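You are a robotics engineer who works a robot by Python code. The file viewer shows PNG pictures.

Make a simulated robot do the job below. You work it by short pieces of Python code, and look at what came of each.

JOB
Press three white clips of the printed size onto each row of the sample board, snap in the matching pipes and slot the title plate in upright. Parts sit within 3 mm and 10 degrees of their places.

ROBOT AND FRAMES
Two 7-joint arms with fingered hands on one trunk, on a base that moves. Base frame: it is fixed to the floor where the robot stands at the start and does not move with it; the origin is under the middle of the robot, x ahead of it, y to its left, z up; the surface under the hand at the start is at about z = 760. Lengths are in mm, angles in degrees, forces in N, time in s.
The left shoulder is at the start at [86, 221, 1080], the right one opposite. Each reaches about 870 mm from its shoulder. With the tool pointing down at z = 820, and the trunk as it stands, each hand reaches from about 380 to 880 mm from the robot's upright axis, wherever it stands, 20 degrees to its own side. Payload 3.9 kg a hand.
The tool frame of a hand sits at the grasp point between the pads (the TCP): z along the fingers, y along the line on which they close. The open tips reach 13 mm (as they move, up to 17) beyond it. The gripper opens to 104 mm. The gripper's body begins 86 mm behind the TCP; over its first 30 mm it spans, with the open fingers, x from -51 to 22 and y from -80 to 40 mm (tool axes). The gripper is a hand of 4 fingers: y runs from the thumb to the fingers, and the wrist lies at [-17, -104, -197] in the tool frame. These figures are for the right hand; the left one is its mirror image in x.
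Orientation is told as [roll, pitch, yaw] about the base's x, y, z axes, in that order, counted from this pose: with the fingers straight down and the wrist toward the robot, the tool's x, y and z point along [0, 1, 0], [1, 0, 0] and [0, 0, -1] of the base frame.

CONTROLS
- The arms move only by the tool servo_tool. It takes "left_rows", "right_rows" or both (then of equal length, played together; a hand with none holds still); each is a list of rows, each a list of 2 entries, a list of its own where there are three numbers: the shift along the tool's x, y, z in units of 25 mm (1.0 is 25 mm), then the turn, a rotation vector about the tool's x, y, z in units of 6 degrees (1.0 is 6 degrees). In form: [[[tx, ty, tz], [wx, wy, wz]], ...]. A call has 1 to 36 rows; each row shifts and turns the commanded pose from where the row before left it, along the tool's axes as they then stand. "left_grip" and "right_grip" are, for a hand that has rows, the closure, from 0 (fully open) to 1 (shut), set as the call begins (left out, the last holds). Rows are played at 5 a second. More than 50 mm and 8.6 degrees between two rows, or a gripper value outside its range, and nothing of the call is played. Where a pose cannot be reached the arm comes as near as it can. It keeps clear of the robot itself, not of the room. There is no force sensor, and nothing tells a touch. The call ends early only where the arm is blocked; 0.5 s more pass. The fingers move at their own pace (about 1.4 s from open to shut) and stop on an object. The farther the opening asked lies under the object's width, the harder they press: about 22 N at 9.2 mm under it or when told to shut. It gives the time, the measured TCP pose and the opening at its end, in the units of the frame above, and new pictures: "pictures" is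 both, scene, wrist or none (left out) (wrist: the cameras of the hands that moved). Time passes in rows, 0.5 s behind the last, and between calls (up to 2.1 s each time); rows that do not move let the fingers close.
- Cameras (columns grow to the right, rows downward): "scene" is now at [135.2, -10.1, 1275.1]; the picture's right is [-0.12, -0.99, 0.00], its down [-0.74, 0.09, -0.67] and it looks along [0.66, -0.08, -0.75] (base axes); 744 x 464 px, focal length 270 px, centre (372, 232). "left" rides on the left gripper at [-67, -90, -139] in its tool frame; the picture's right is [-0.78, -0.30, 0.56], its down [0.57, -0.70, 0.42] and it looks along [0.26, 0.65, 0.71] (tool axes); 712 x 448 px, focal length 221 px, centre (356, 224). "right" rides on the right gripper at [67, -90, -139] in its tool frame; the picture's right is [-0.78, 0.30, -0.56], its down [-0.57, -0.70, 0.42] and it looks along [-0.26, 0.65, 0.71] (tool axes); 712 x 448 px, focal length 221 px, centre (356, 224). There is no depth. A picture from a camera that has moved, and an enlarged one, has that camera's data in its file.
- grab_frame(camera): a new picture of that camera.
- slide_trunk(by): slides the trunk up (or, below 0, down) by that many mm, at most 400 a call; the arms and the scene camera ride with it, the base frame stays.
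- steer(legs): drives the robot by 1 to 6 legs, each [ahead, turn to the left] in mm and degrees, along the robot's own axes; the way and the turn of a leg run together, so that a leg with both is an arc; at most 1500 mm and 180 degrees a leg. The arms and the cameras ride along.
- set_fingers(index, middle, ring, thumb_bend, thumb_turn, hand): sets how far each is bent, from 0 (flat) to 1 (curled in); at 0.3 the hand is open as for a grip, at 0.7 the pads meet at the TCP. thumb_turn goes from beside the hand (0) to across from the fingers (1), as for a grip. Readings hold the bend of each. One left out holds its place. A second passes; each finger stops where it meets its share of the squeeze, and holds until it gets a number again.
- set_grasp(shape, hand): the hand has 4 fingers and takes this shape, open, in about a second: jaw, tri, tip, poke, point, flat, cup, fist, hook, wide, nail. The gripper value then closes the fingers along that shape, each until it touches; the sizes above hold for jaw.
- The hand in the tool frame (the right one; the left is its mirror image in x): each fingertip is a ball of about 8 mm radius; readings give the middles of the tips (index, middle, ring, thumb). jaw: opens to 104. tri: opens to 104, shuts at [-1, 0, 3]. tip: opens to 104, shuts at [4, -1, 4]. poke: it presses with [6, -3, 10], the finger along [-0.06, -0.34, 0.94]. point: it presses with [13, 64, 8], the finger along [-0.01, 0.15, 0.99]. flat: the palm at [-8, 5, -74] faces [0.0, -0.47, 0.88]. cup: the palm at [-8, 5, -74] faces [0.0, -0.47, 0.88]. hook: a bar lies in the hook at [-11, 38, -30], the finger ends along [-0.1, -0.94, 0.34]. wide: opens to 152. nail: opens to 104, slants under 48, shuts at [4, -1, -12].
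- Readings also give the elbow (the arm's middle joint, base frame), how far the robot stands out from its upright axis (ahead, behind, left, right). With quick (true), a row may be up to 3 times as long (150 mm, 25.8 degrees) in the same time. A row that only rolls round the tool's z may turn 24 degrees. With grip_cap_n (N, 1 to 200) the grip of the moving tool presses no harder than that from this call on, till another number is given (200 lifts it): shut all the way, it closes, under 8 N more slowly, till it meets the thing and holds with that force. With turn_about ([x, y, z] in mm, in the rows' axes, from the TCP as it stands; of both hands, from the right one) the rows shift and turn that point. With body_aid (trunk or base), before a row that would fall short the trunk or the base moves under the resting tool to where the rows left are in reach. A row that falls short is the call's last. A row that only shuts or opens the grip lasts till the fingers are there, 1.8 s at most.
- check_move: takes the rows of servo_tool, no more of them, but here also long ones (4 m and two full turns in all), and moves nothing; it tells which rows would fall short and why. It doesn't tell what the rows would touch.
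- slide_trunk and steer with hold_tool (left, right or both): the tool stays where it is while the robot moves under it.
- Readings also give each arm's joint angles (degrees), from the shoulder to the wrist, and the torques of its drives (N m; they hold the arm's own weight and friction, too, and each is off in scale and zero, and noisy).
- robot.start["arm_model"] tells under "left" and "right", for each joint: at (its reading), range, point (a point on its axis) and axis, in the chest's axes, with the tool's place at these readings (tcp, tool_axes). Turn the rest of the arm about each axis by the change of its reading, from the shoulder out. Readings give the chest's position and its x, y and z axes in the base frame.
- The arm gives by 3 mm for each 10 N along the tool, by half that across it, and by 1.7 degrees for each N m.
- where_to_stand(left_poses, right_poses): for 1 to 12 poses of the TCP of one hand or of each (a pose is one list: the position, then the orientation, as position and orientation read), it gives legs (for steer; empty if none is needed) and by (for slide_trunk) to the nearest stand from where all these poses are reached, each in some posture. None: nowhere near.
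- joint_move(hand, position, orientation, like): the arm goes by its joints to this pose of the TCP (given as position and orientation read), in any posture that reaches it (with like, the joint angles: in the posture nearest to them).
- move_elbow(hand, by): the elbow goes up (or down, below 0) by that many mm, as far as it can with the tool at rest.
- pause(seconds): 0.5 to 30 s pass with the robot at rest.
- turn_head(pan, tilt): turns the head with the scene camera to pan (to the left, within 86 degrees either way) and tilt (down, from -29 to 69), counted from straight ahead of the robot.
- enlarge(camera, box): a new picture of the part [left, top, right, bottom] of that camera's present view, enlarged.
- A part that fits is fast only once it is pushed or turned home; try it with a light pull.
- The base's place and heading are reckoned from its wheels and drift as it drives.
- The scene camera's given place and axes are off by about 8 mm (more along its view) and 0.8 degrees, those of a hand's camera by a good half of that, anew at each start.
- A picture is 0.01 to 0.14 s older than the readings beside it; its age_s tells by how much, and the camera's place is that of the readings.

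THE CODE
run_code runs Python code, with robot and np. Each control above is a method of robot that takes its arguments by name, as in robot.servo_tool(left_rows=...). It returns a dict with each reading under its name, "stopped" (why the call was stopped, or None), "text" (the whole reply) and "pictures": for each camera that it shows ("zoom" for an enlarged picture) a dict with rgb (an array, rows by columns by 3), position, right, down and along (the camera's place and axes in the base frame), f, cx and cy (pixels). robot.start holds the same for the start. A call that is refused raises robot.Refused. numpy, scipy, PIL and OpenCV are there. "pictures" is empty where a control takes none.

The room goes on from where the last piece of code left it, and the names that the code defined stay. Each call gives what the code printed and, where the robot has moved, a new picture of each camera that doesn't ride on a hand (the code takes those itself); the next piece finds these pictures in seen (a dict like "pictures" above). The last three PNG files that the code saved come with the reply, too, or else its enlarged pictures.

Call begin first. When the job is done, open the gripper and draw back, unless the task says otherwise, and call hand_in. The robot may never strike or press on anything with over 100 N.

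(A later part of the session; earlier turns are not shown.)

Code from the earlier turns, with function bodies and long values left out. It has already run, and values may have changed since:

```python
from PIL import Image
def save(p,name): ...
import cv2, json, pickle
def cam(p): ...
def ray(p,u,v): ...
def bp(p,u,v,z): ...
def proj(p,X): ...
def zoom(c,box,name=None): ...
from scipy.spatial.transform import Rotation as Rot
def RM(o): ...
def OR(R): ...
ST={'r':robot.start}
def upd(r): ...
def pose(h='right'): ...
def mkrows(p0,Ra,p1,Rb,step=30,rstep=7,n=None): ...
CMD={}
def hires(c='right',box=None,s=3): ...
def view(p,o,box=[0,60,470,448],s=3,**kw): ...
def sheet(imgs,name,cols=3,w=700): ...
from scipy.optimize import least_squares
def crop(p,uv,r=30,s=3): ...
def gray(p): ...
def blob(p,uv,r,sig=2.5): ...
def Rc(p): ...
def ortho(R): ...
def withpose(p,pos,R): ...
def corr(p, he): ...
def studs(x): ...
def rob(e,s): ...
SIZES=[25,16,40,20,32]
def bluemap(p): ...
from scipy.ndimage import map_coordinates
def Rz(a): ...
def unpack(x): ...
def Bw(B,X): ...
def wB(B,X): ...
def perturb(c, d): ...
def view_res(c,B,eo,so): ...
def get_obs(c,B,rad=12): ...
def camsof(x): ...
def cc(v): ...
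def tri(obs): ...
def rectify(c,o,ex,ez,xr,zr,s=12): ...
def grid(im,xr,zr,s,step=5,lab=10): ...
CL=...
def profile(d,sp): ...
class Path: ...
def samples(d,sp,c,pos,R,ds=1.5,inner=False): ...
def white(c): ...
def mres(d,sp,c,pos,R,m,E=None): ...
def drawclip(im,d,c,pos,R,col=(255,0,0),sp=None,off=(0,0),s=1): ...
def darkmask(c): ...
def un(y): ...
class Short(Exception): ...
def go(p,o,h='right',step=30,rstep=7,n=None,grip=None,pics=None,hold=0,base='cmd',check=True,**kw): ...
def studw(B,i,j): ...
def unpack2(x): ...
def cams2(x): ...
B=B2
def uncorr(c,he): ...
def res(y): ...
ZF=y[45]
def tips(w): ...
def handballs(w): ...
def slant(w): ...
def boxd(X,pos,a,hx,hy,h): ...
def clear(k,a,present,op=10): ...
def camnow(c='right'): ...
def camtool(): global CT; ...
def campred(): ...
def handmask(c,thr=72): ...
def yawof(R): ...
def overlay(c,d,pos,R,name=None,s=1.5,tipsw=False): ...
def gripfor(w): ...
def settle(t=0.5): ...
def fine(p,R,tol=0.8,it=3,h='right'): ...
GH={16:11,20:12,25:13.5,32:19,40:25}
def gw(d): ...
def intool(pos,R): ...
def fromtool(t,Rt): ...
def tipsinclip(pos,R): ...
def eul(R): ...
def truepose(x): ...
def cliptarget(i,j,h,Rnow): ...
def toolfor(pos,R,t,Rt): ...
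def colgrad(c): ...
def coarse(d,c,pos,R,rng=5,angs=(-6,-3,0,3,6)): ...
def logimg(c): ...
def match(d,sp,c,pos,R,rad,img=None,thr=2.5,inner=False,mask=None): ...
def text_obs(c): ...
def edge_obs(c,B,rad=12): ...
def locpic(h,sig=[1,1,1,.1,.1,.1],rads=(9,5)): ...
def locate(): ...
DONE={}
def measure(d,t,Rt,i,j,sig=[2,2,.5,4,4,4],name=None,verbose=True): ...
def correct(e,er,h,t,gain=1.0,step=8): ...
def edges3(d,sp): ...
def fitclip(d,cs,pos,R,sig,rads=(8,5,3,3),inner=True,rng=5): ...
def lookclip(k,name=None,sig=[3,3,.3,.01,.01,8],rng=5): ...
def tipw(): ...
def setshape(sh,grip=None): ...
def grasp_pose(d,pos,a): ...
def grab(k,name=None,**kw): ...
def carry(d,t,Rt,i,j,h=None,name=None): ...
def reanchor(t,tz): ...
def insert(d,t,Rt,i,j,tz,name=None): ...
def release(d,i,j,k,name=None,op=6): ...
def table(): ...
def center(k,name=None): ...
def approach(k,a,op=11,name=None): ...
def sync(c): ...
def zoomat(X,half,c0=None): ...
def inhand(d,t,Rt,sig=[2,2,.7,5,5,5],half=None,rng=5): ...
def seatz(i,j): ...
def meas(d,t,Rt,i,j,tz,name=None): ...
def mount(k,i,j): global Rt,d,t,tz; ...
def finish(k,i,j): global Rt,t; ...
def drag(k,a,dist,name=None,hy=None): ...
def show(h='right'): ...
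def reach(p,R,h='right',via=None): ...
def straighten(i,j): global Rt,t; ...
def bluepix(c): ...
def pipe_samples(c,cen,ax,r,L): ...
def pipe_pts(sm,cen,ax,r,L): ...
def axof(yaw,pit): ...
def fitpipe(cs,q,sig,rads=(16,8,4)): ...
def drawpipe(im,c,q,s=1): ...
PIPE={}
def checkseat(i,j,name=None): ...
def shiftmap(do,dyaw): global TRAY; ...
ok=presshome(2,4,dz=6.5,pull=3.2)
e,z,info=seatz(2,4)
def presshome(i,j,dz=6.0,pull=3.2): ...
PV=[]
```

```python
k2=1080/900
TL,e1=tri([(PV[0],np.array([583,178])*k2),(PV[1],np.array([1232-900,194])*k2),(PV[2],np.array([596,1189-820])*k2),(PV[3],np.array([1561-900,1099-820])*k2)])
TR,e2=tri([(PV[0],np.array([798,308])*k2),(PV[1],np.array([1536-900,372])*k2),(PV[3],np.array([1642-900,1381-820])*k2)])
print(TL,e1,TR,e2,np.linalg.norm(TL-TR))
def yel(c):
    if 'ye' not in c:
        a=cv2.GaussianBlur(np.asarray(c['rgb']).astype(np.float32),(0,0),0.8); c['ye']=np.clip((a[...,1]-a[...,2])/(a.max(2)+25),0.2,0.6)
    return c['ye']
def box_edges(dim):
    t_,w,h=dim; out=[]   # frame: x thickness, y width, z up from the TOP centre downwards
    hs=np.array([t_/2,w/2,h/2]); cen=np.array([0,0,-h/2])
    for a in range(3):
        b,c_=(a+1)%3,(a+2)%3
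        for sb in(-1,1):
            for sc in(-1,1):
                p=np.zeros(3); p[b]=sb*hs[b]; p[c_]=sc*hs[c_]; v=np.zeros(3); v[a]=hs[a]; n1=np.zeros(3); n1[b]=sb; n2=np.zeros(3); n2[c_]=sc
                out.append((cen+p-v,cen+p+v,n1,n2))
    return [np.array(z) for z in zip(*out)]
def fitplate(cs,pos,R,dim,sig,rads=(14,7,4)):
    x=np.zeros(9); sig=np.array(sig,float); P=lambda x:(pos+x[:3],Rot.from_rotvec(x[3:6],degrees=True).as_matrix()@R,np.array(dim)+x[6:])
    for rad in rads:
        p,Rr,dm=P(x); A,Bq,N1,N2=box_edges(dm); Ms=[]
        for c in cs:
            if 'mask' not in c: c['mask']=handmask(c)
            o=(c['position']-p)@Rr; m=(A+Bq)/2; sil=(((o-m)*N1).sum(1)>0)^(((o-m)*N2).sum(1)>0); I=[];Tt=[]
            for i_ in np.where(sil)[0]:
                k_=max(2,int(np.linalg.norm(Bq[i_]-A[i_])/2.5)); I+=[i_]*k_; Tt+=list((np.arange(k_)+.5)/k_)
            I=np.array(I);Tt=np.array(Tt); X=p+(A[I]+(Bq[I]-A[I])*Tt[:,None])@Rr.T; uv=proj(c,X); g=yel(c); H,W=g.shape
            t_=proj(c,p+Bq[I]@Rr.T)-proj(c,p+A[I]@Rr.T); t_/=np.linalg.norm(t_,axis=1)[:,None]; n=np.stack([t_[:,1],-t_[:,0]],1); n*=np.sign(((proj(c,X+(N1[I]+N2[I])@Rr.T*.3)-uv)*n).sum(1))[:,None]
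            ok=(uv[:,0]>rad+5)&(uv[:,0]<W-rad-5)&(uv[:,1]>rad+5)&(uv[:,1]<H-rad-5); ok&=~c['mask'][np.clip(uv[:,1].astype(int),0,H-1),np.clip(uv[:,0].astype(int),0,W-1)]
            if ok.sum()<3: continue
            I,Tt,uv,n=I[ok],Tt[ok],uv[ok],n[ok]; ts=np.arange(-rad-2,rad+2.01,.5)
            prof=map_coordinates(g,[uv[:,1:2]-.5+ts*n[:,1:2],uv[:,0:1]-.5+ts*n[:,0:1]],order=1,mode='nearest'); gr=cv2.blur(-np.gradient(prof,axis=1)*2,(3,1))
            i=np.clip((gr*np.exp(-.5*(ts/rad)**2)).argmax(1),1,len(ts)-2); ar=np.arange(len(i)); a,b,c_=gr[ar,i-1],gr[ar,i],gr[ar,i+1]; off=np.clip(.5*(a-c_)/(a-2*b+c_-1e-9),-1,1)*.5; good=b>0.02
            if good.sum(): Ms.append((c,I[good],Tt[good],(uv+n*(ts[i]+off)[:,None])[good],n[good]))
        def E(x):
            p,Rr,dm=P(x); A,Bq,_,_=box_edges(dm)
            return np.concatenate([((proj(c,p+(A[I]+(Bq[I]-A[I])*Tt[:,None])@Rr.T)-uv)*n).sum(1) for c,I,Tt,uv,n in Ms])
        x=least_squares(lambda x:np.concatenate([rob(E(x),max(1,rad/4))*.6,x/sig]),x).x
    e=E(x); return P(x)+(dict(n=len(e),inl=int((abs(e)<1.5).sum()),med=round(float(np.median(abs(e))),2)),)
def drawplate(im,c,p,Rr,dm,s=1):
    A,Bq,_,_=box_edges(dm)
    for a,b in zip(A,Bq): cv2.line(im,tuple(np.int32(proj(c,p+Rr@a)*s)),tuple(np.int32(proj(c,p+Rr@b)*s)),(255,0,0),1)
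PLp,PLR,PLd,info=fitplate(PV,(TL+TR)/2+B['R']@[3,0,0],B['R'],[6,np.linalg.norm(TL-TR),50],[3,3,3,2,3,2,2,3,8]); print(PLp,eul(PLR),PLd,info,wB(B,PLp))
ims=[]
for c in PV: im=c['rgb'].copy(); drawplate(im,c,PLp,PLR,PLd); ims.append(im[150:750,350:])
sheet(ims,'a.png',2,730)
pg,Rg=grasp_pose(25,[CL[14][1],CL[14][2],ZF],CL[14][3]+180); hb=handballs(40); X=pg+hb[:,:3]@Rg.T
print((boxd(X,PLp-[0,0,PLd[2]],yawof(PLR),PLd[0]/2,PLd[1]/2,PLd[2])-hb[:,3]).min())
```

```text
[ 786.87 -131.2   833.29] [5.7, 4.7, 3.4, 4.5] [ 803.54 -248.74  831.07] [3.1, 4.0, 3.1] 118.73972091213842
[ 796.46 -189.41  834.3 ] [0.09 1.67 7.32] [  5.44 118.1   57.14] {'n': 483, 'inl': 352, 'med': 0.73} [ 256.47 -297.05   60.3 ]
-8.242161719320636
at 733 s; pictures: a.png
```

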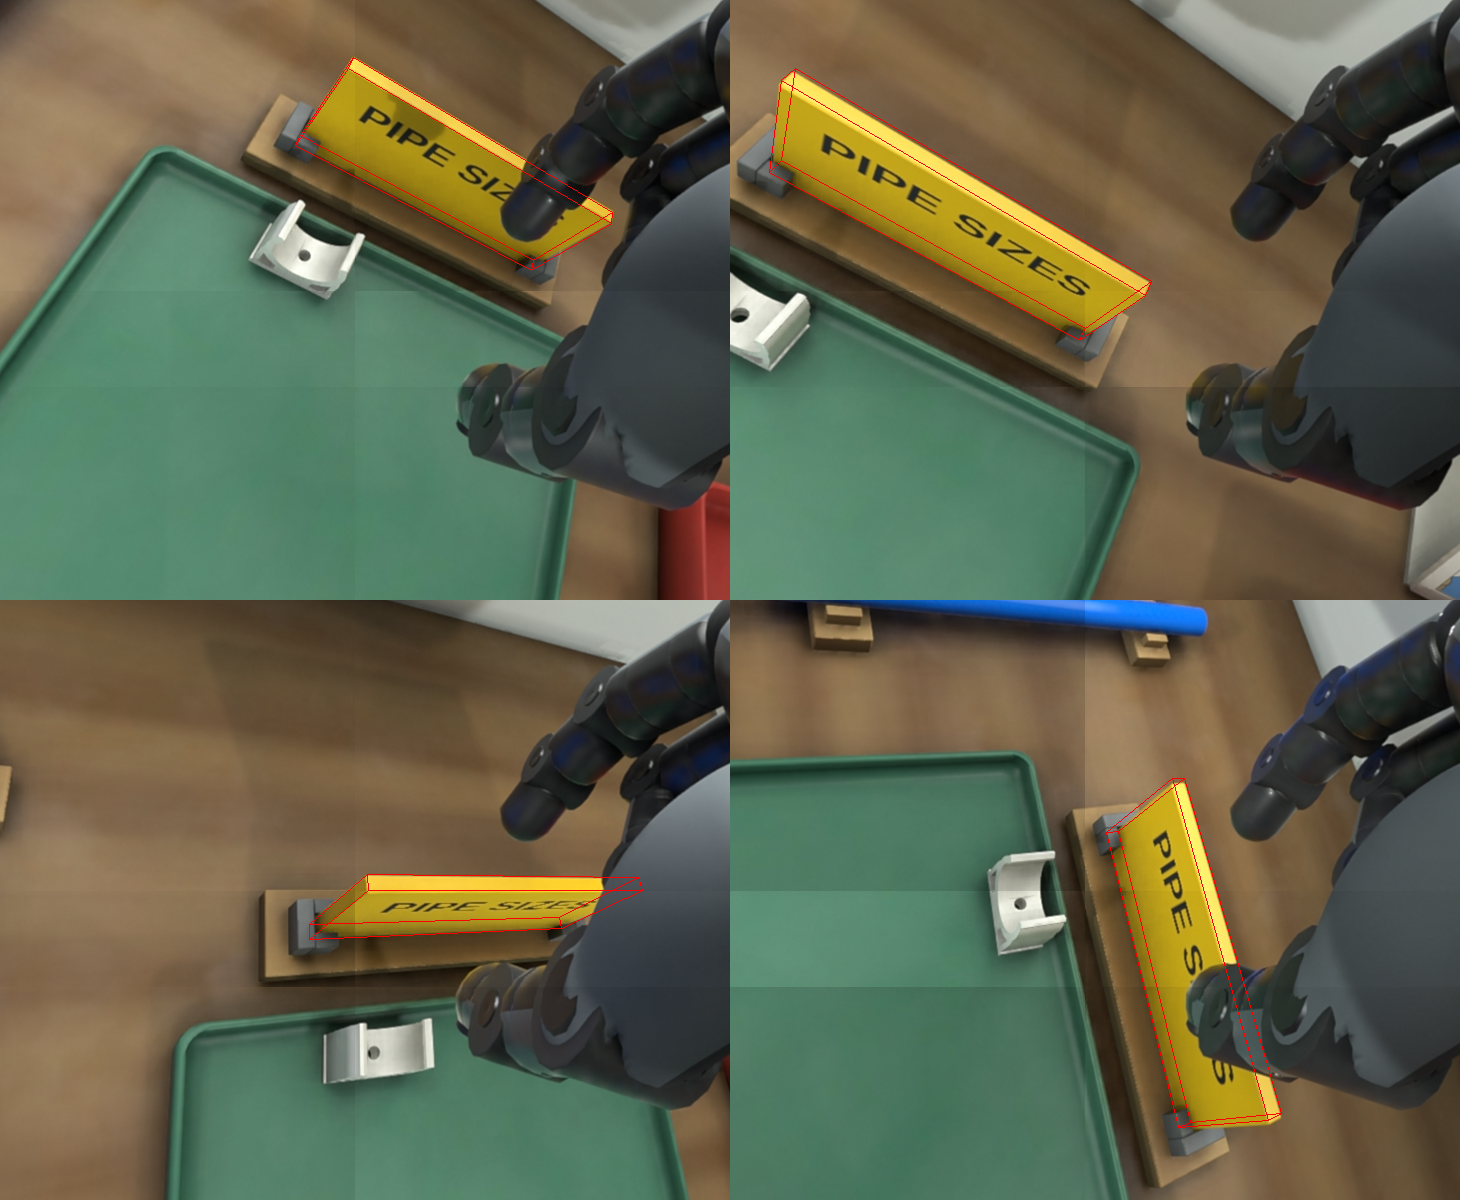

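```python
TILT=0
def grasp_pose(d,pos,a):
    w=gw(d)-4; ti,tt=tips(w); R=Rot.from_rotvec(Rz(a)[:,0]*TILT,degrees=True).as_matrix()@RM([0,0,a-slant(w)]); return np.array(pos)+[0,0,GH[d]]-R@((ti+tt)/2),R
for TILT in (0,-10,-15,-20,-25,-30):
    pg,Rg=grasp_pose(25,[CL[14][1],CL[14][2],ZF],CL[14][3]+180); hb=handballs(40)
    palm=np.array([[x_,y_,z_,10] for x_ in(-41,-20) for y_ in(-30,0,30,36) for z_ in(-60,-80,-100)]); hb=np.vstack([hb,palm]); X=pg+hb[:,:3]@Rg.T
    print(TILT,OR(Rg),(boxd(X,PLp-[0,0,PLd[2]],yawof(PLR),PLd[0]/2,PLd[1]/2,PLd[2])-hb[:,3]).min(),clear(14,CL[14][3]+180,list(CL),8),reach(pg,Rg,via=[pg[0],pg[1],875])[:60])
```

```text
0 [ 0.    0.   83.67] -8.242161719320636 (np.float64(1.5), 'rim') every row is in reach
-10 [-9.82 -1.91 83.83] -0.8207446089829222 (np.float64(1.5), 'rim') every row is in reach
-15 [-14.73  -2.85  84.04] 2.9542525302086986 (np.float64(1.5), 'rim') every row is in reach
-20 [-19.66  -3.77  84.32] 7.195995537143979 (np.float64(1.4), 'rim') every row is in reach
-25 [-24.59  -4.66  84.68] 11.747585024158887 (np.float64(1.4), 'rim') every row is in reach
-30 [-29.53  -5.52  85.12] 16.59711474772517 (np.float64(1.5), 'rim') every row is in reach
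at 733 s; pictures: scene
```

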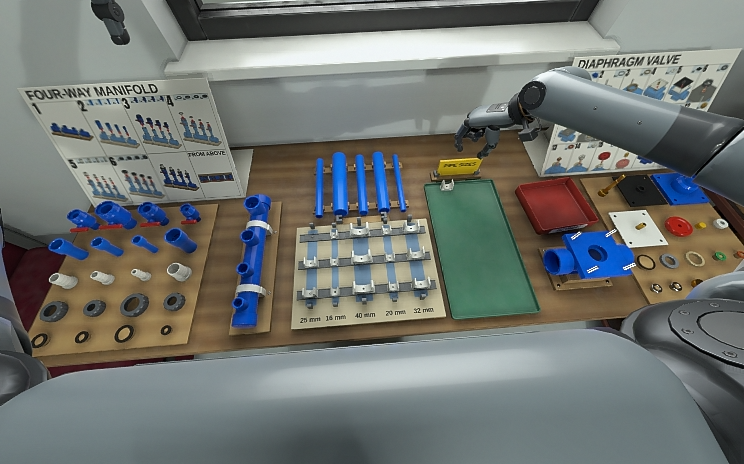

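```python
TILT=-22; GH[25]=14.5
go([730,-190,895],[0,0,70])
okk=approach(14,CL[14][3]+180,name='c.png'); show(); print(okk)
```

```text
clear (np.float64(1.8), 'rim')
clip 14 [ 747.05 -157.96  766.37] 94.7 {'tot': 303, 'inl': 248, 'med': 0.41}
clip 14 [ 747.15 -159.3   766.35] 94.7 {'tot': 303, 'inl': 246, 'med': 0.42}
clip 14 [ 747.48 -157.88  766.48] 94.7 {'tot': 275, 'inl': 223, 'med': 0.36}
  err [ 1.06 -0.52 -2.3 ]
clip 14 [ 746.48 -158.81  766.13] 94.7 {'tot': 277, 'inl': 219, 'med': 0.46}
  err [ 0.01  0.19 -0.09]
t 739.9 right [ 749.4 -158.4  786.3] [-21.7  -4.1  84.5] w 40.2 q [31.8, 67.4, -54.6, 95.7, 99.0, -29.2, -71.0] elb [393.2, -405.0, 1120.5]
True
at 740 s; pictures: scene, c.png
```

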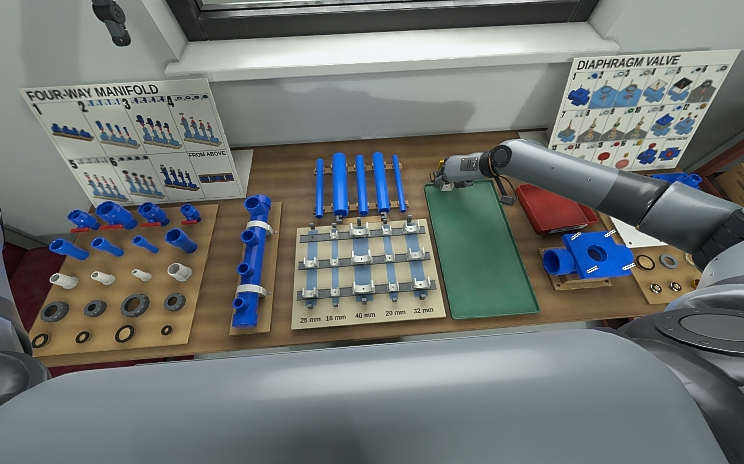

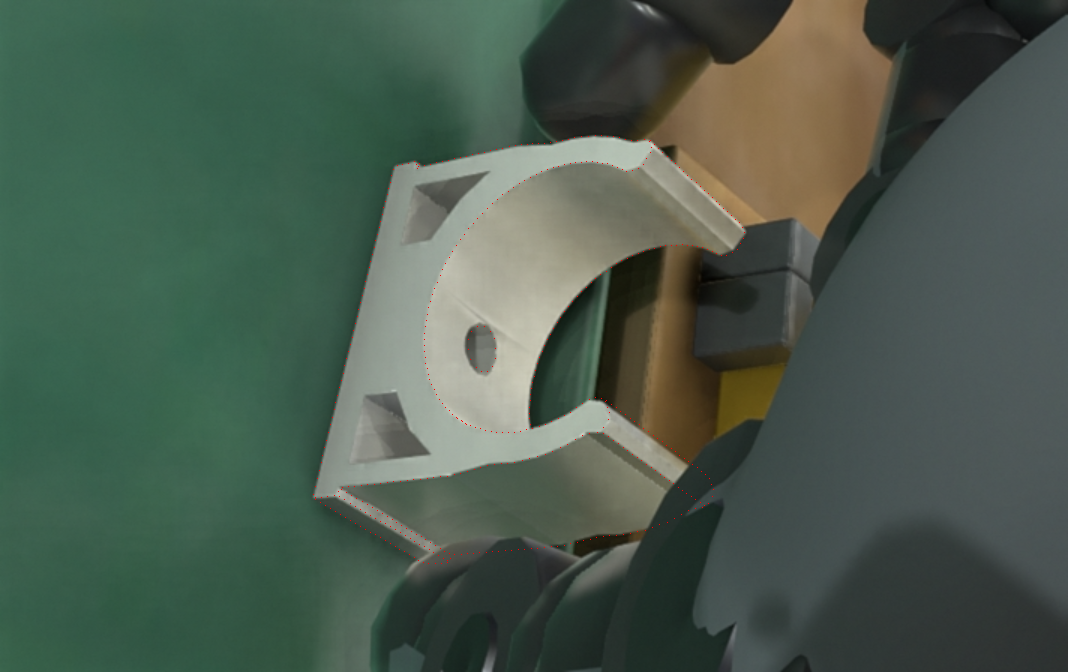

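```python
def carry(d,t,Rt,i,j,h=None,name=None):
    p,Ra=CMD['right']; go([p[0]-15,p[1],885],Ra)
    tp,tR=cliptarget(i,j,h or 22,Ra@Rt); pt,Rp=toolfor(tp,tR,t,Rt)
    go([pt[0],pt[1],885],Rp,step=35,rstep=8); go(pt+[0,0,20],Rp,step=20,hold=1)
    e=pt+[0,0,20]-pose()[0]; go(CMD['right'][0]+e*0.7-[0,0,20],Rp,step=10,hold=2); show()
    return measure(d,t,Rt,i,j,name=name)
print(mount(14,2,0)); TILT=0
```

```text
w 25.1 [8.1, 19.8, 3.3] [-1.8, -21.6, 1.6]
closed [ 8.08 -3.   17.53] [ -0.52   2.73 100.15] {'tot': 276, 'inl': 183, 'med': 0.43}
lifted [ 9.95 -2.77 17.45] [ 0.2   0.4  95.94] {'tot': 271, 'inl': 186, 'med': 0.41} w 25.2 [[21.7, -0.8, 15.5], [-20.9, 1.1, 16.2]]
t 749.8 right [566.9 206.  818.3] [-22.3  -4.3  85.9] w 25.2 q [33.4, 27.0, -72.7, 109.1, 12.7, -50.5, 5.9] elb [418.7, -248.1, 994.5]
clip-stud [ 1.61 -0.2  22.23] rot [-0.58 -0.56 -0.2 ] | t [ 9.86 -2.66 18.01] {'tot': 232, 'inl': 201, 'med': 0.38} (48, 1, 0, 0.17, [0.27, 0.1, 0.16]) [ 0.66 -0.44  0.57]
tz 16.69 17.7 18.1 17.18
clip-stud [ 1.39 -0.31 22.43] rot [-0.5  -0.6  -0.24] | t [ 9.94 -2.79 17.74] {'tot': 229, 'inl': 193, 'med': 0.37} (48, 1, 0, 0.17, [0.27, 0.1, 0.16]) [ 0.64 -0.45  0.57]
clip-stud [0.16 0.12 9.91] rot [-0.48  0.19 -0.18] | t [10.12 -2.9  17.56] {'tot': 193, 'inl': 161, 'med': 0.41} (45, 1, 0, 0.54, [0.29, 0.09, 0.15]) [ 1.51  0.48 -0.39]
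clip-stud [-1.04 -0.35  4.68] rot [-0.41  1.21  0.12] | t [10.23 -2.93 17.48] {'tot': 178, 'inl': 146, 'med': 0.32} (46, 1, 0, 0.47, [0.28, 0.08, 0.14]) [ 1.25 -0.06  0.19]
clip-stud [-1.18 -0.24  1.45] rot [-0.01  3.3  -0.06] | t [10.99 -3.   17.19] {'tot': 175, 'inl': 143, 'med': 0.3} (46, 1, 0, 0.3, [0.27, 0.08, 0.13]) [ 1.34  0.26 -0.44]
  before [-0.81 -0.17  1.11] 797.6 1.2 [11.9, -2.08, 6.06]
  pressed [-0.3  -0.19  0.12] 796.1 -4.4 [8.64, -0.77, 2.94]
  pulled [-0.27 -0.11  0.17] 797.7 3.3 [14.65, -2.1, 8.82] {'tot': 158, 'inl': 112, 'med': 0.39}
fast True
seat (2, 0) [-0.02 -0.11 -0.21] [-0.19 -0.05  0.19] {'tot': 270, 'inl': 189, 'med': 0.42} (53, 0, 0, 0.16, [0.27, 0.13, 0.17])
True
at 760 s; pictures: scene, a.png, b.png
```

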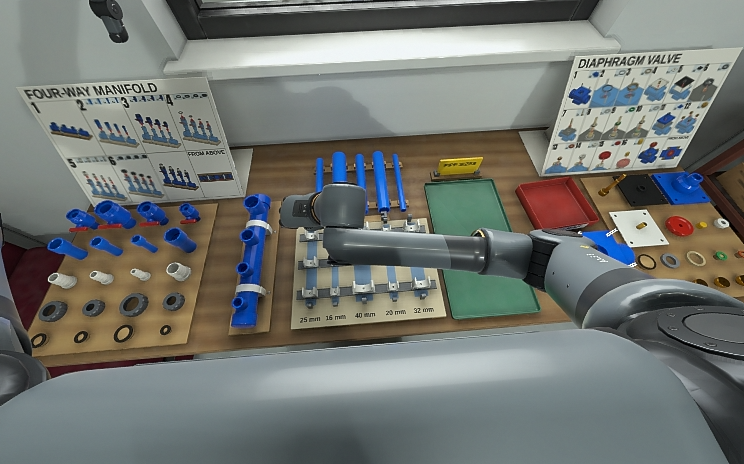

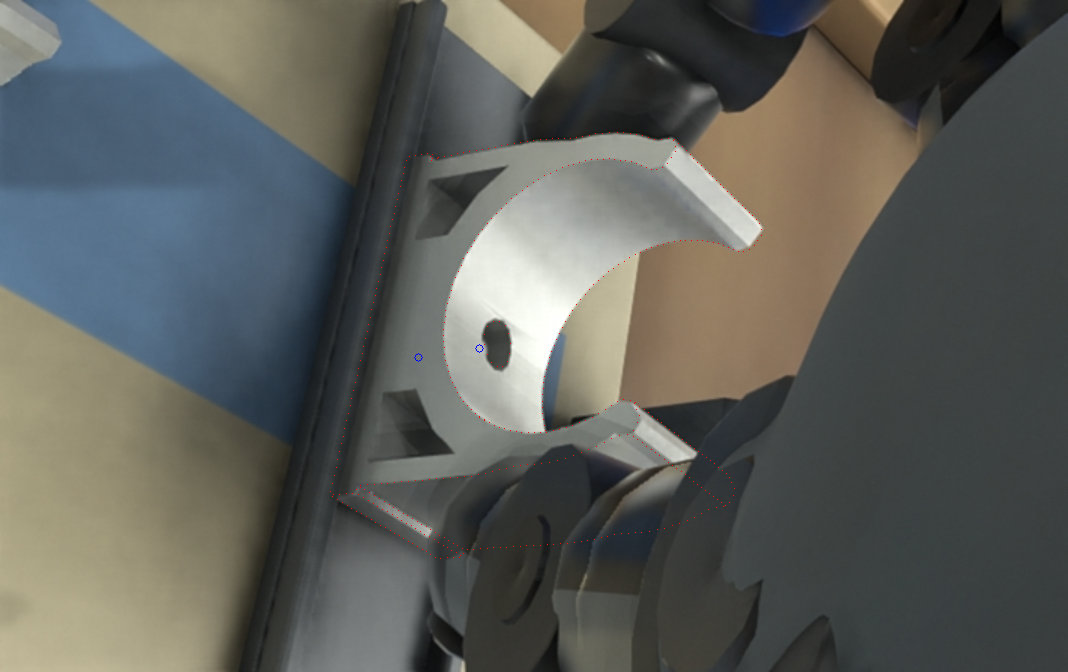

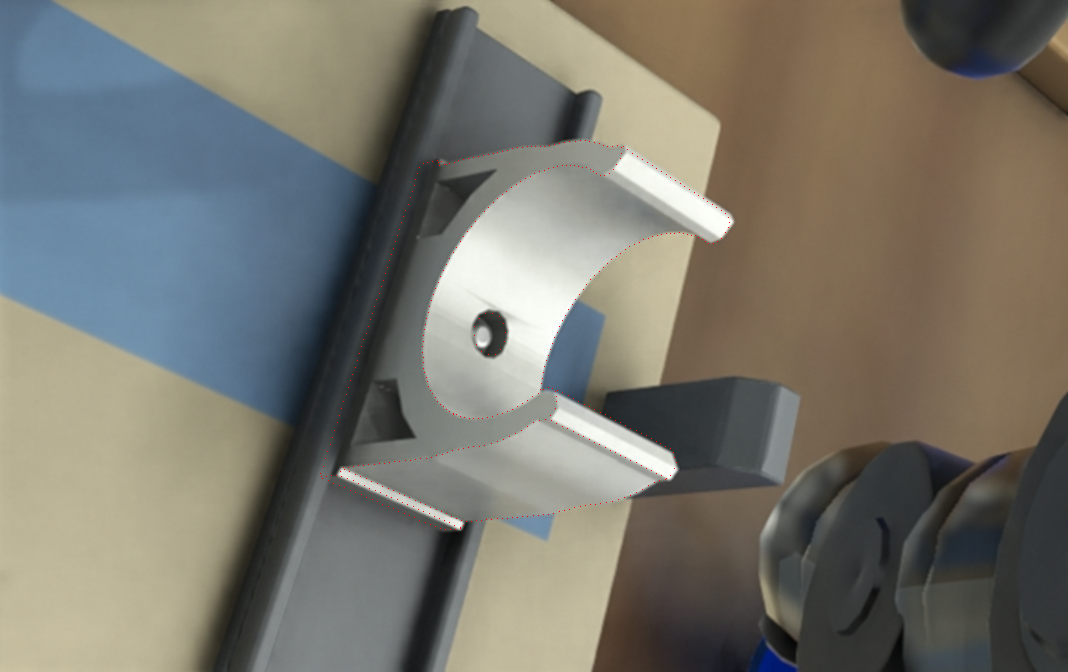

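```python
go(CMD['right'][0]+[0,0,40],CMD['right'][1])
OV=[]
for p,o in [([590,90,900],[0,-8,5]),([600,-40,900],[0,-8,5]),([520,120,890],[0,-15,30]),([545,-30,890],[0,-15,30])]:
    m=reach(p,o)
    if not m.startswith('every'): print(p,m); continue
    h=cc(view(p,o,box=[0,100,470,448])); x,c,li=locpic(h,rads=(12,6)); print(x[:3],li); OV.append(c)
for j in range(5):
    for i in range(3):
        d=SIZES[j]; tp,tR=cliptarget(i,j,0,Rz(90))
        pos,R,info=fitclip(d,OV,tp,tR,[1,1,2,2,2,2],rng=0,rads=(4,3,2)); print(d,i,(pos-tp)@B['R'],Rot.from_matrix(R@tR.T).as_rotvec(degrees=True)@B['R'],info)
sheet([v['rgb'] for v in OV],'a.png',2,900)
```

```text
t 764.6 right [589.8  88.5 899.4] [-0.3 -8.2  5. ] w 34.8 q [12.3, 16.0, -55.5, 120.4, -21.1, -91.9, 59.5] elb [321.1, -225.5, 938.1]
[-0.16  0.05 -0.23] (105, 0, 0, 0.13, [0.24, 0.11, 0.14])
t 767.2 right [599.4 -42.  897.8] [-0.3 -8.2  5.2] w 34.8 q [-1.2, 34.3, -41.3, 135.0, -11.7, -81.9, 53.8] elb [266.7, -324.7, 963.7]
[ 1.24 -0.27  0.4 ] (92, 0, 0, 0.15, [0.26, 0.12, 0.15])
t 769.9 right [519.9 119.  886.8] [ -0.3 -15.   30.2] w 34.8 q [4.6, 26.3, -64.3, 129.6, -23.5, -71.8, 49.9] elb [280.8, -278.5, 943.4]
[ 2.18  0.98 -0.34] (123, 0, 0, 0.24, [0.15, 0.09, 0.07])
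t 772.6 right [546.9 -31.3 889.6] [ -0.3 -15.   30.2] w 34.8 q [-11.3, 55.8, -42.9, 142.9, -9.2, -52.0, 49.6] elb [230.5, -411.0, 1035.1]
[0.61 0.48 0.59] (154, 0, 0, 0.15, [0.14, 0.08, 0.09])
25 0 [ 0.06 -0.13  0.26] [ 0.02 -0.09 -0.17] {'tot': 267, 'inl': 221, 'med': 0.29}
25 1 [-0.1  -0.1   0.21] [ 0.09 -0.08  0.5 ] {'tot': 892, 'inl': 661, 'med': 0.39}
25 2 [-0.18 -0.09  0.07] [ 0.04 -0.12  0.08] {'tot': 975, 'inl': 810, 'med': 0.31}
16 0 [ 0.03 -0.07  0.13] [-0.44  0.03 -1.09] {'tot': 418, 'inl': 309, 'med': 0.32}
16 1 [-0.12  0.1   0.24] [ 0.35 -0.21 -1.35] {'tot': 919, 'inl': 660, 'med': 0.42}
16 2 [-0.26  0.04  0.16] [-0.02 -0.08 -0.61] {'tot': 1223, 'inl': 938, 'med': 0.37}
40 0 [-0.02 -0.08  0.43] [-0.2   0.09  0.14] {'tot': 539, 'inl': 444, 'med': 0.29}
40 1 [-0.14  0.11  0.23] [ 0.    0.07 -0.46] {'tot': 1771, 'inl': 1377, 'med': 0.38}
40 2 [-0.24  0.11  0.16] [-0.04 -0.   -0.65] {'tot': 1541, 'inl': 1271, 'med': 0.36}
20 0 [-0.04 -0.12  0.56] [-0.28  0.05 -1.36] {'tot': 309, 'inl': 227, 'med': 0.34}
20 1 [-0.11  0.05  0.07] [ 0.19  0.11 -0.55] {'tot': 1046, 'inl': 868, 'med': 0.42}
20 2 [-0.19 -0.04  0.1 ] [-0.1  -0.03  0.46] {'tot': 1109, 'inl': 900, 'med': 0.38}
32 0 [ 0.07  0.01 -0.18] [0.2  0.15 0.56] {'tot': 109, 'inl': 101, 'med': 0.39}
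32 1 [-0.12  0.06  0.17] [0.21 0.11 1.17] {'tot': 889, 'inl': 756, 'med': 0.36}
32 2 [-0.19  0.03  0.14] [ 0.15  0.01 -0.16] {'tot': 1373, 'inl': 1120, 'med': 0.27}
at 773 s; pictures: scene, a.png
```

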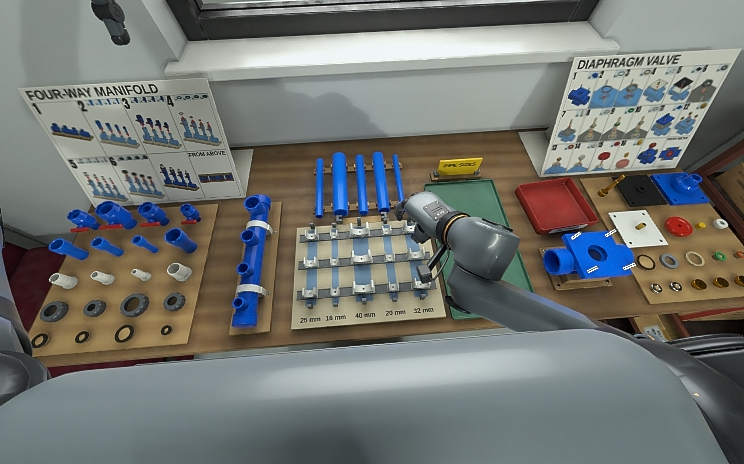

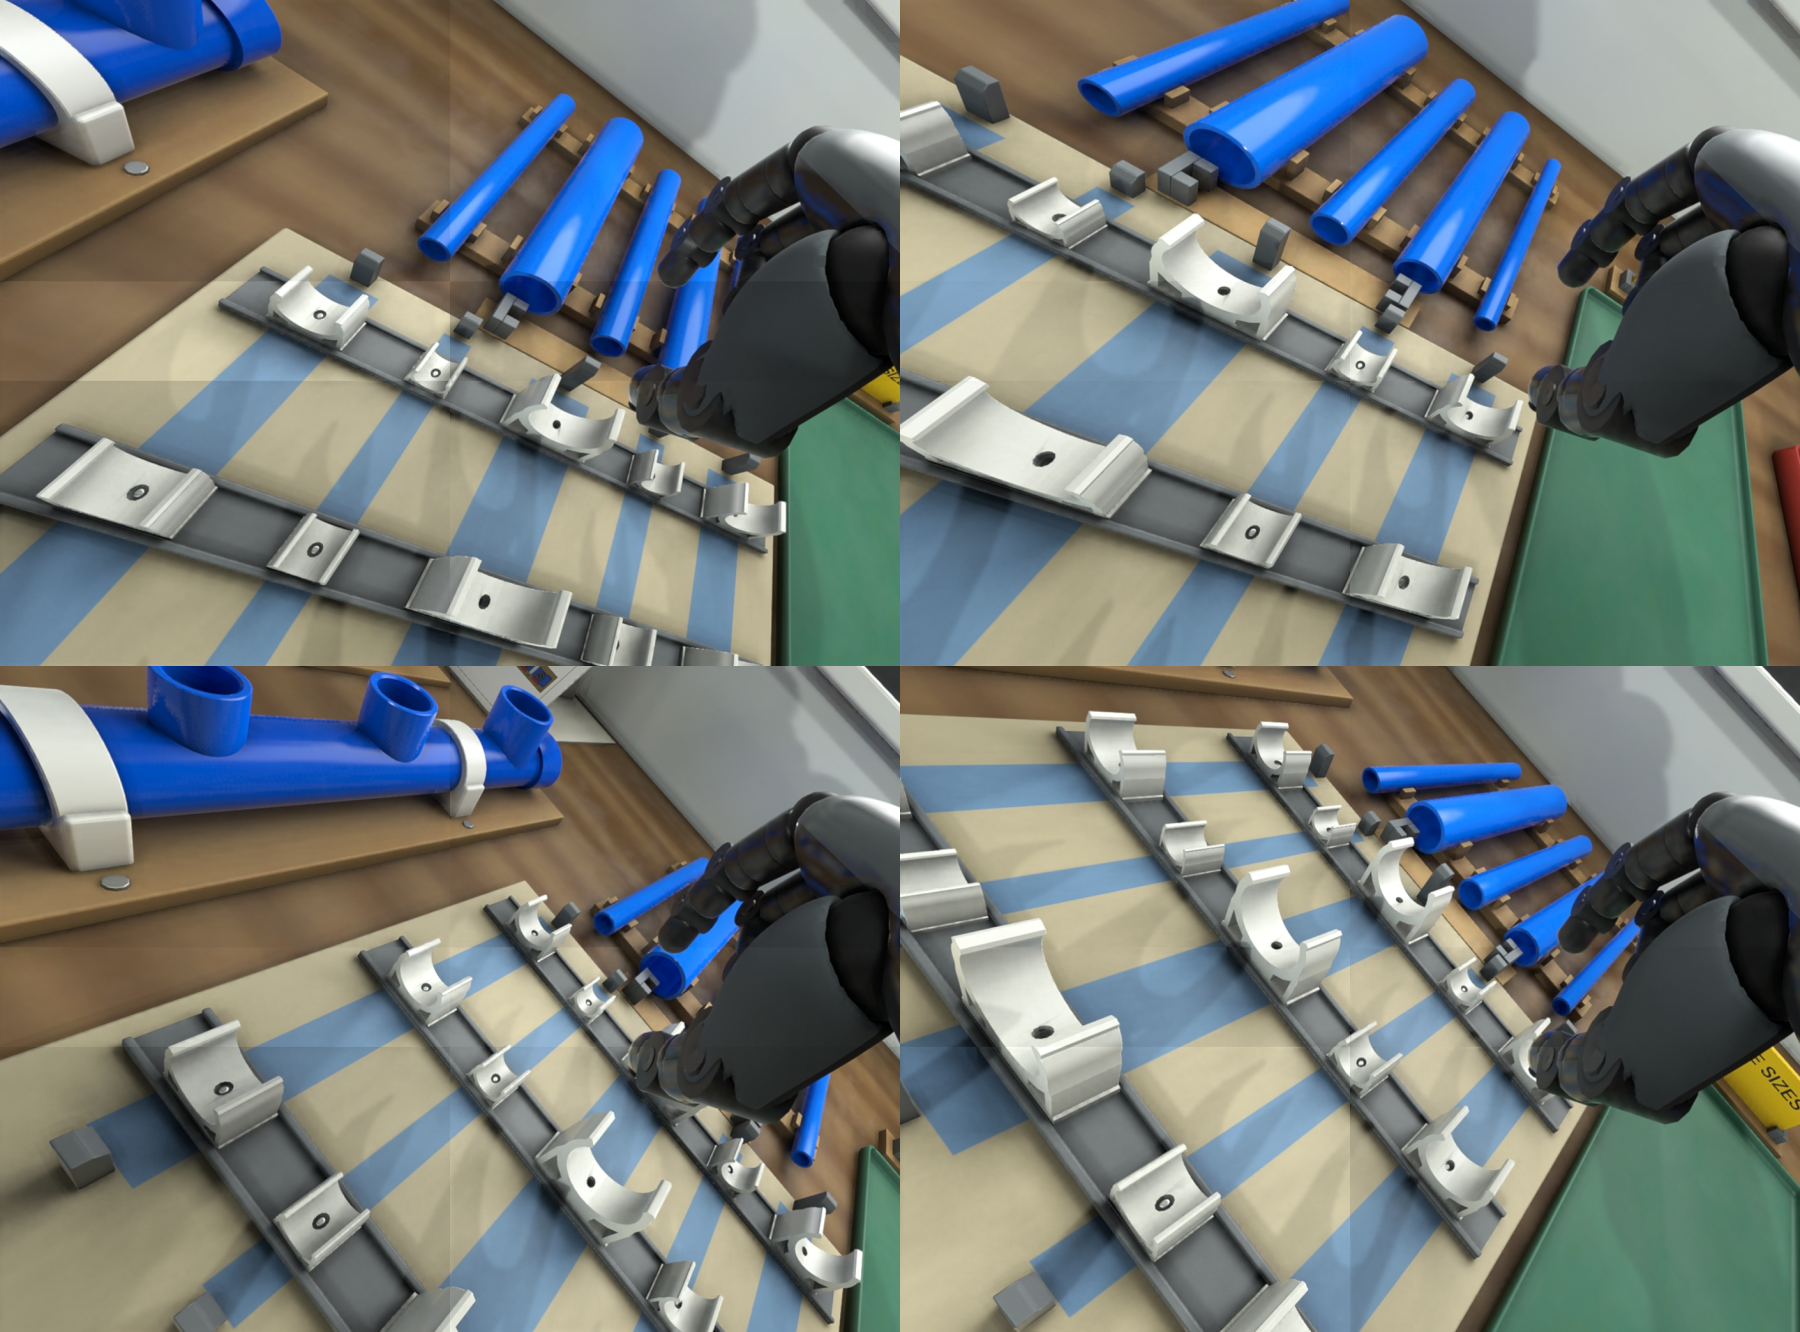

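```python
go([620,20,930],[0,0,70]); show()
r=upd(robot.move_elbow(hand='right',by=120)); show()
setshape('tri',0.7); print(ST['r']['right_fingertips'],ST['r']['right_gripper_width'])
def triballs(w):
    tt=np.array([0,-(w/2+9),2.8]); caps=[(tt,tt+[0,-11,-15],7.5,9.5),(tt+[0,-11,-15],[0,-(w/4+34),-48],9.5,11),([0,-(w/4+34),-48],[0,-28,-90],11,15),([-32,35,-37],[-31,0,-36],9,9),([-32,35,-37],[-33,36,-72],9,10)]
    for x_,x2_ in((9,12),(-11.5,-11)):
        ti=np.array([x_,w/2+7.5,4]); pip=np.array([x2_,30+0.27*w,-30]); caps+=[(ti,ti+[0,8,-10],7.3,8.5),(ti+[0,8,-10],pip,8.5,9),(pip,[x2_,36,-72],9,10)]
    return np.array([list(np.array(a,float)*(1-t)+np.array(b,float)*t)+[r1*(1-t)+r2*t] for a,b,r1,r2 in caps for t in np.linspace(0,1,6)])
ROW={d:j for j,d in enumerate(SIZES)}
def seatq(d): return np.array([*Bw(B,[1.3,B['vs'][ROW[d]],2.1+0.838*d]),B['yaw'],0,d/2,199.5])
GP=np.array([-0.5,-1.0,2.3]); S_GRIP=-37.5
def pipe_tool(q,roll,s=None):
    ax=axof(q[3],q[4]); R=Rot.from_rotvec(ax*roll,degrees=True).as_matrix()@RM([0,0,q[3]+90])
    return q[:3]+ax*(S_GRIP if s is None else s)-R@GP,R
def pclear(d,q,roll,others,op=8,clips=False):
    p,R=pipe_tool(q,roll); hb=triballs(d-2+op); X=p+hb[:,:3]@R.T; out=[((X[:,2]-hb[:,3]).min()-(774 if clips else 762),'floor')]
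    for d2,q2 in others.items():
        v=X-q2[:3]; ax=axof(q2[3],0); out.append(((np.linalg.norm(v-np.outer(v@ax,ax),axis=1)-d2/2-hb[:,3]).min(),d2))
    if clips:
        for (i,j) in DONE: out.append(((boxd(X,Bw(B,B['tgt'][(i,j)]),B['yaw']+90,.64*SIZES[j],8,1.2*SIZES[j])-hb[:,3]).min(),(i,j)))
    m=min(out,key=lambda z:z[0]); return round(float(m[0]),1),m[1]
for order in ([16,20,25,32,40],[32,16,20,40,25],[40,32,25,20,16]):
    print(order)
    for n,d in enumerate(order):
        print('  ',d,'rack',[(ro,pclear(d,PIPE[d],ro,{k:PIPE[k] for k in order[n+1:]})) for ro in(-15,-8,0,8)],'\n      board',[(ro,pclear(d,seatq(d),ro,{k:seatq(k) for k in order[:n]},clips=True)) for ro in(-15,-8,0,8)])
```

```text
t 774.4 right [621.1  17.9 927.6] [-0.1  0.3 70.1] w 34.8 q [37.4, 62.8, -49.7, 128.4, 65.3, -56.0, 4.5] elb [421.7, -390.4, 1115.6]
t 775.9 right [620.4  18.  929.7] [-0.2  0.1 70.1] w 34.8 q [70.6, 74.3, -87.0, 129.8, 68.5, -34.0, 15.6] elb [452.6, -384.8, 1237.5]
[[9.2, 23.9, 3.8], [-11.0, 23.6, 4.4], [-29.8, -7.3, -54.2], [-0.3, -25.3, 2.5]] 32.0
[16, 20, 25, 32, 40]
   16 rack [(-15, (-9.5, 32)), (-8, (-5.0, 32)), (0, (-0.7, 32)), (8, (2.9, 32))] 
      board [(-15, (1.5, 'floor')), (-8, (3.8, 'floor')), (0, (6.5, 'floor')), (8, (4.9, 'floor'))]
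   20 rack [(-15, (4.8, 40)), (-8, (1.3, 40)), (0, (-2.0, 40)), (8, (-5.8, 40))] 
      board [(-15, (-9.0, (1, 2))), (-8, (-5.1, (1, 2))), (0, (2.4, (1, 2))), (8, (7.9, 'floor'))]
   25 rack [(-15, (-9.0, 40)), (-8, (-4.6, 40)), (0, (-1.5, 32)), (8, (-5.0, 32))] 
      board [(-15, (7.9, 'floor')), (-8, (10.7, 'floor')), (0, (12.8, (1, 0))), (8, (9.6, 16))]
   32 rack [(-15, (9.4, 'floor')), (-8, (12.7, 'floor')), (0, (16.5, 'floor')), (8, (13.7, 'floor'))] 
      board [(-15, (10.1, 20)), (-8, (12.2, (1, 4))), (0, (12.4, (1, 4))), (8, (12.4, (1, 4)))]
   40 rack [(-15, (13.1, 'floor')), (-8, (16.8, 'floor')), (0, (21.1, 'floor')), (8, (17.8, 'floor'))] 
      board [(-15, (9.4, (1, 2))), (-8, (11.9, (1, 2))), (0, (12.0, (1, 2))), (8, (12.0, (1, 2)))]
[32, 16, 20, 40, 25]
   32 rack [(-15, (-3.4, 25)), (-8, (-0.7, 25)), (0, (2.0, 25)), (8, (4.5, 16))] 
      board [(-15, (11.9, (1, 4))), (-8, (12.2, (1, 4))), (0, (12.4, (1, 4))), (8, (12.4, (1, 4)))]
   16 rack [(-15, (3.2, 'floor')), (-8, (5.5, 'floor')), (0, (8.2, 'floor')), (8, (6.6, 'floor'))] 
      board [(-15, (1.5, 'floor')), (-8, (3.8, 'floor')), (0, (6.5, 'floor')), (8, (4.9, 'floor'))]
   20 rack [(-15, (4.8, 40)), (-8, (1.3, 40)), (0, (-2.0, 40)), (8, (-5.8, 40))] 
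      board [(-15, (-9.0, (1, 2))), (-8, (-5.1, (1, 2))), (0, (2.4, (1, 2))), (8, (2.9, 32))]
   40 rack [(-15, (13.1, 'floor')), (-8, (11.6, 25)), (0, (7.1, 25)), (8, (1.9, 25))] 
      board [(-15, (9.4, (1, 2))), (-8, (11.9, (1, 2))), (0, (12.0, (1, 2))), (8, (12.0, (1, 2)))]
   25 rack [(-15, (7.4, 'floor')), (-8, (10.2, 'floor')), (0, (13.5, 'floor')), (8, (11.3, 'floor'))] 
      board [(-15, (7.9, 'floor')), (-8, (10.7, 'floor')), (0, (12.8, (1, 0))), (8, (9.6, 16))]
[40, 32, 25, 20, 16]
   40 rack [(-15, (1.8, 20)), (-8, (4.1, 20)), (0, (7.1, 25)), (8, (1.9, 25))] 
      board [(-15, (9.4, (1, 2))), (-8, (11.9, (1, 2))), (0, (12.0, (1, 2))), (8, (12.0, (1, 2)))]
   32 rack [(-15, (-3.4, 25)), (-8, (-0.7, 25)), (0, (2.0, 25)), (8, (4.5, 16))] 
      board [(-15, (11.9, (1, 4))), (-8, (12.2, (1, 4))), (0, (12.4, (1, 4))), (8, (12.4, (1, 4)))]
   25 rack [(-15, (7.4, 'floor')), (-8, (10.2, 'floor')), (0, (13.5, 'floor')), (8, (11.3, 'floor'))] 
      board [(-15, (7.9, 'floor')), (-8, (10.7, 'floor')), (0, (12.8, (1, 0))), (8, (11.8, 'floor'))]
   20 rack [(-15, (5.7, 'floor')), (-8, (8.3, 'floor')), (0, (11.2, 'floor')), (8, (9.3, 'floor'))] 
      board [(-15, (-9.0, (1, 2))), (-8, (-5.1, (1, 2))), (0, (2.4, (1, 2))), (8, (2.9, 32))]
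   16 rack [(-15, (3.2, 'floor')), (-8, (5.5, 'floor')), (0, (8.2, 'floor')), (8, (6.6, 'floor'))] 
      board [(-15, (-2.3, 25)), (-8, (2.3, 25)), (0, (4.6, 40)), (8, (-1.2, 40))]
at 780 s; pictures: scene
```

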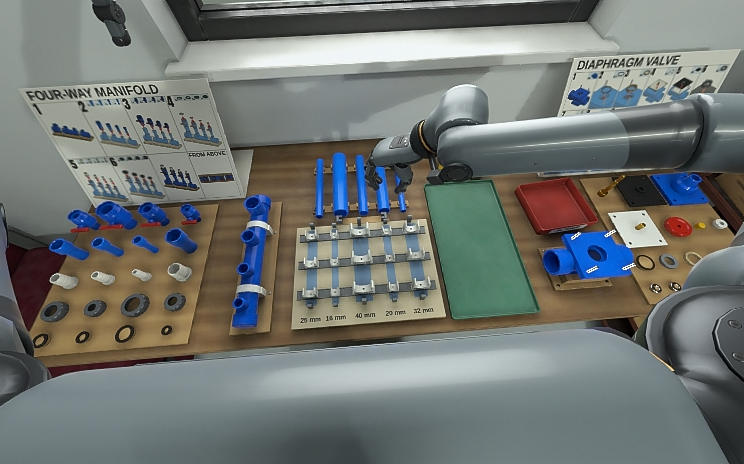

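```python
def pview():
    h=cc(hires('right',[225,150,570,440],3)); sync(h); h['mask']=handmask(h,60); return h
def povl(h,q,name):
    im=h['rgb'].copy(); drawpipe(im,h,q); Image.fromarray(im).save(name)
def lookpipe(d,name=None):
    h=pview(); q=PIPE[d].copy(); q[5]=d/2+0.04; q[6]=199.5; q[4]=0.1
    q,info=fitpipe([h],q,[3,3,.3,1,.1,.03,.3],rads=(12,6,4)); print('pipe',d,q[:5],info)
    if name: povl(h,q,name)
    assert info['inl']>0.5*info['n'] and info['ends']>=4
    z=PIPE[d][2]; PIPE[d]=q; PIPE[d][2]=z; return q
def papproach(d,roll,name=None,op=8):
    pg,Rg=pipe_tool(PIPE[d],roll); p,Ra=CMD['right']
    if p[2]<870: go([p[0],p[1],880],Ra)
    go([pg[0],pg[1],880],Rg,grip=gripfor(d-2+op),step=35,rstep=8); up=d/2+22
    go(pg+[0,0,up],Rg,step=20,hold=2)
    for n in range(3):
        lookpipe(d,name); pg,Rg=pipe_tool(PIPE[d],roll); e=pg+[0,0,up]-pose()[0]; print('  err',e@B['R'])
        if abs(e@B['R'])[1]<1.0 and abs(e).max()<2.5: break
        go(CMD['right'][0]+e*.7,Rg,n=1,hold=2)
    e=pg-pose()[0]; e[:2]*=.5; go(CMD['right'][0]+e+[0,0,.5],Rg,step=6,hold=3)
    for n in range(6):
        lookpipe(d,name); pg,Rg=pipe_tool(PIPE[d],roll); e=pg-pose()[0]; eb=e@B['R']; print('  err',eb,ST['r']['right_gripper_width'])
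        if abs(eb[0])<2.5 and abs(eb[1])<1.2 and abs(eb[2])<1.2: return True
        go(CMD['right'][0]+e*.55,Rg,n=1,hold=3)
    return False
d=16; print(pclear(16,PIPE[16],12,{32:PIPE[32]})); pg,Rg=pipe_tool(PIPE[d],12); print(reach(pg,Rg,via=[pg[0],pg[1],880]))
print(papproach(16,12,'a.png')); show()
```

```text
(4.2, 32)
every row is in reach
pipe 16 [753.33 -17.76 779.43   7.3    0.13] {'n': 51, 'inl': 46, 'ends': 21, 'med': 0.5}
  err [-0.61  2.26  0.56]
pipe 16 [753.02 -17.35 779.39   7.3    0.12] {'n': 52, 'inl': 48, 'ends': 22, 'med': 0.45}
  err [-0.44  1.19  0.07]
pipe 16 [754.02 -17.29 779.54   7.21   0.15] {'n': 53, 'inl': 48, 'ends': 22, 'med': 0.62}
  err [-0.45  0.82 -0.62]
pipe 16 [754.24 -17.75 779.6    7.14   0.16] {'n': 53, 'inl': 48, 'ends': 18, 'med': 0.5}
  err [-0.79  1.42 -1.16] 20.8
pipe 16 [753.4  -18.75 779.57   7.17   0.16] {'n': 49, 'inl': 42, 'ends': 17, 'med': 0.77}
  err [-0.82  1.59 -0.09] 20.6
pipe 16 [753.47 -17.83 779.18   7.21   0.09] {'n': 51, 'inl': 49, 'ends': 21, 'med': 0.43}
  err [-0.47  0.27  1.17] 21.0
True
t 788.6 right [716.2 -22.3 780.5] [ -0.  -11.7  97.3] w 21.0 q [52.7, 49.2, -68.6, 74.0, 126.2, -51.6, -81.8] elb [480.0, -314.6, 1115.6]
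at 789 s; pictures: scene, a.png
```

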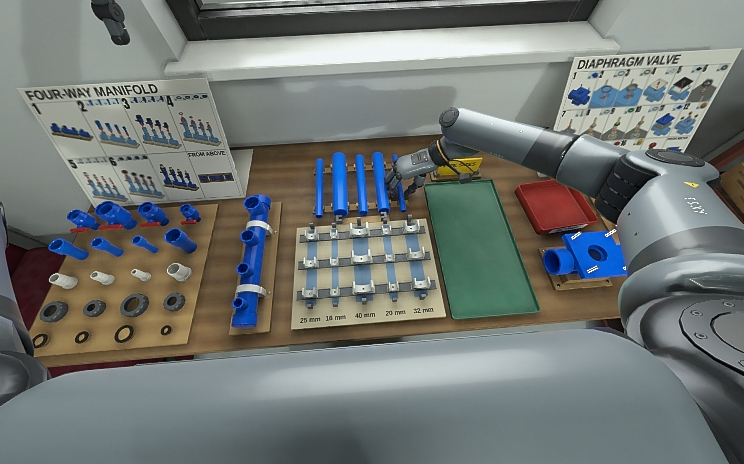

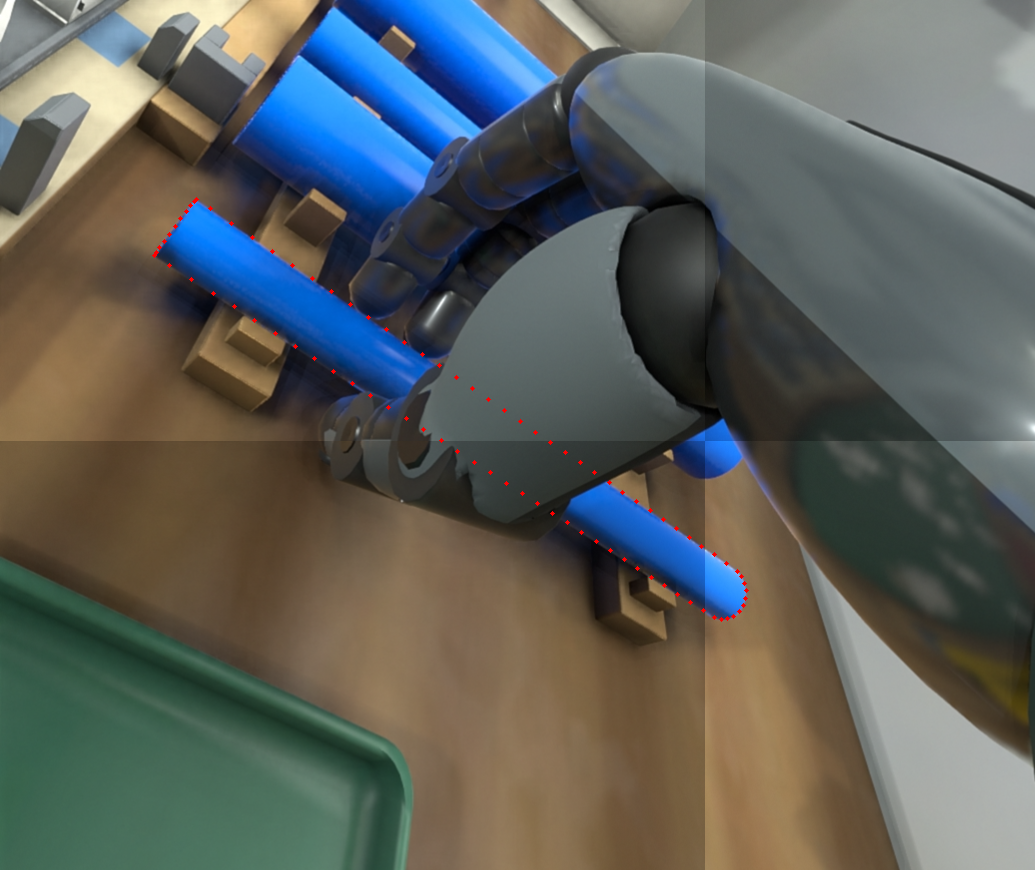

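```python
def q2t(q):
    p0,Ra=pose(); return Ra.T@(q[:3]-p0),Ra.T@axof(q[3],q[4])
def t2q(pt_,at,d,P=None):
    p0,Ra=P or pose(); a=Ra@at; return np.array([*(p0+Ra@pt_),np.degrees(np.arctan2(a[1],a[0])),np.degrees(np.arcsin(a[2])),d/2+0.04,199.5])
def pinhand(d,pt_,at,name=None,sig=[3,3,1.0,3,3,.03,.2],rads=(20,12,6,4)):
    h=pview(); q,info=fitpipe([h],t2q(pt_,at,d),sig,rads=rads)
    if name: povl(h,q,name)
    return q2t(q)+(q,info)
def pgrab(d,name=None):
    pt_,at=q2t(PIPE[d]); r=go(*CMD['right'],grip=1.0,hold=4); print('w',r['right_gripper_width'],r['right_fingertips'])
    pt_,at,q,info=pinhand(d,pt_,at,name); print('closed',pt_,at,q[:5],info)
    go(CMD['right'][0]+[0,0,15],CMD['right'][1],step=4); go(CMD['right'][0]+[0,0,25],CMD['right'][1],step=10,hold=2)
    pt_,at,q,info=pinhand(d,pt_,at,name); print('lifted',pt_,at,q[:5],info,ST['r']['right_gripper_width']); return pt_,at,info
pt_,at,info=pgrab(16,'a.png')
```

```text
w 8.7 [[8.1, 12.6, 4.3], [-10.6, 12.3, 3.9], [-30.4, -7.1, -62.5], [-0.5, -12.1, 2.0]]
closed [-38.32   1.12   0.66] [-1.   -0.03  0.01] [752.98 -14.43 780.3    5.5   -0.69] {'n': 50, 'inl': 47, 'ends': 22, 'med': 0.54}
lifted [-36.56   0.55   0.37] [-1.   -0.04  0.02] [751.28 -17.39 820.88   5.47  -1.15] {'n': 45, 'inl': 44, 'ends': 17, 'med': 0.53} 8.7
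at 793 s; pictures: scene, a.png
```

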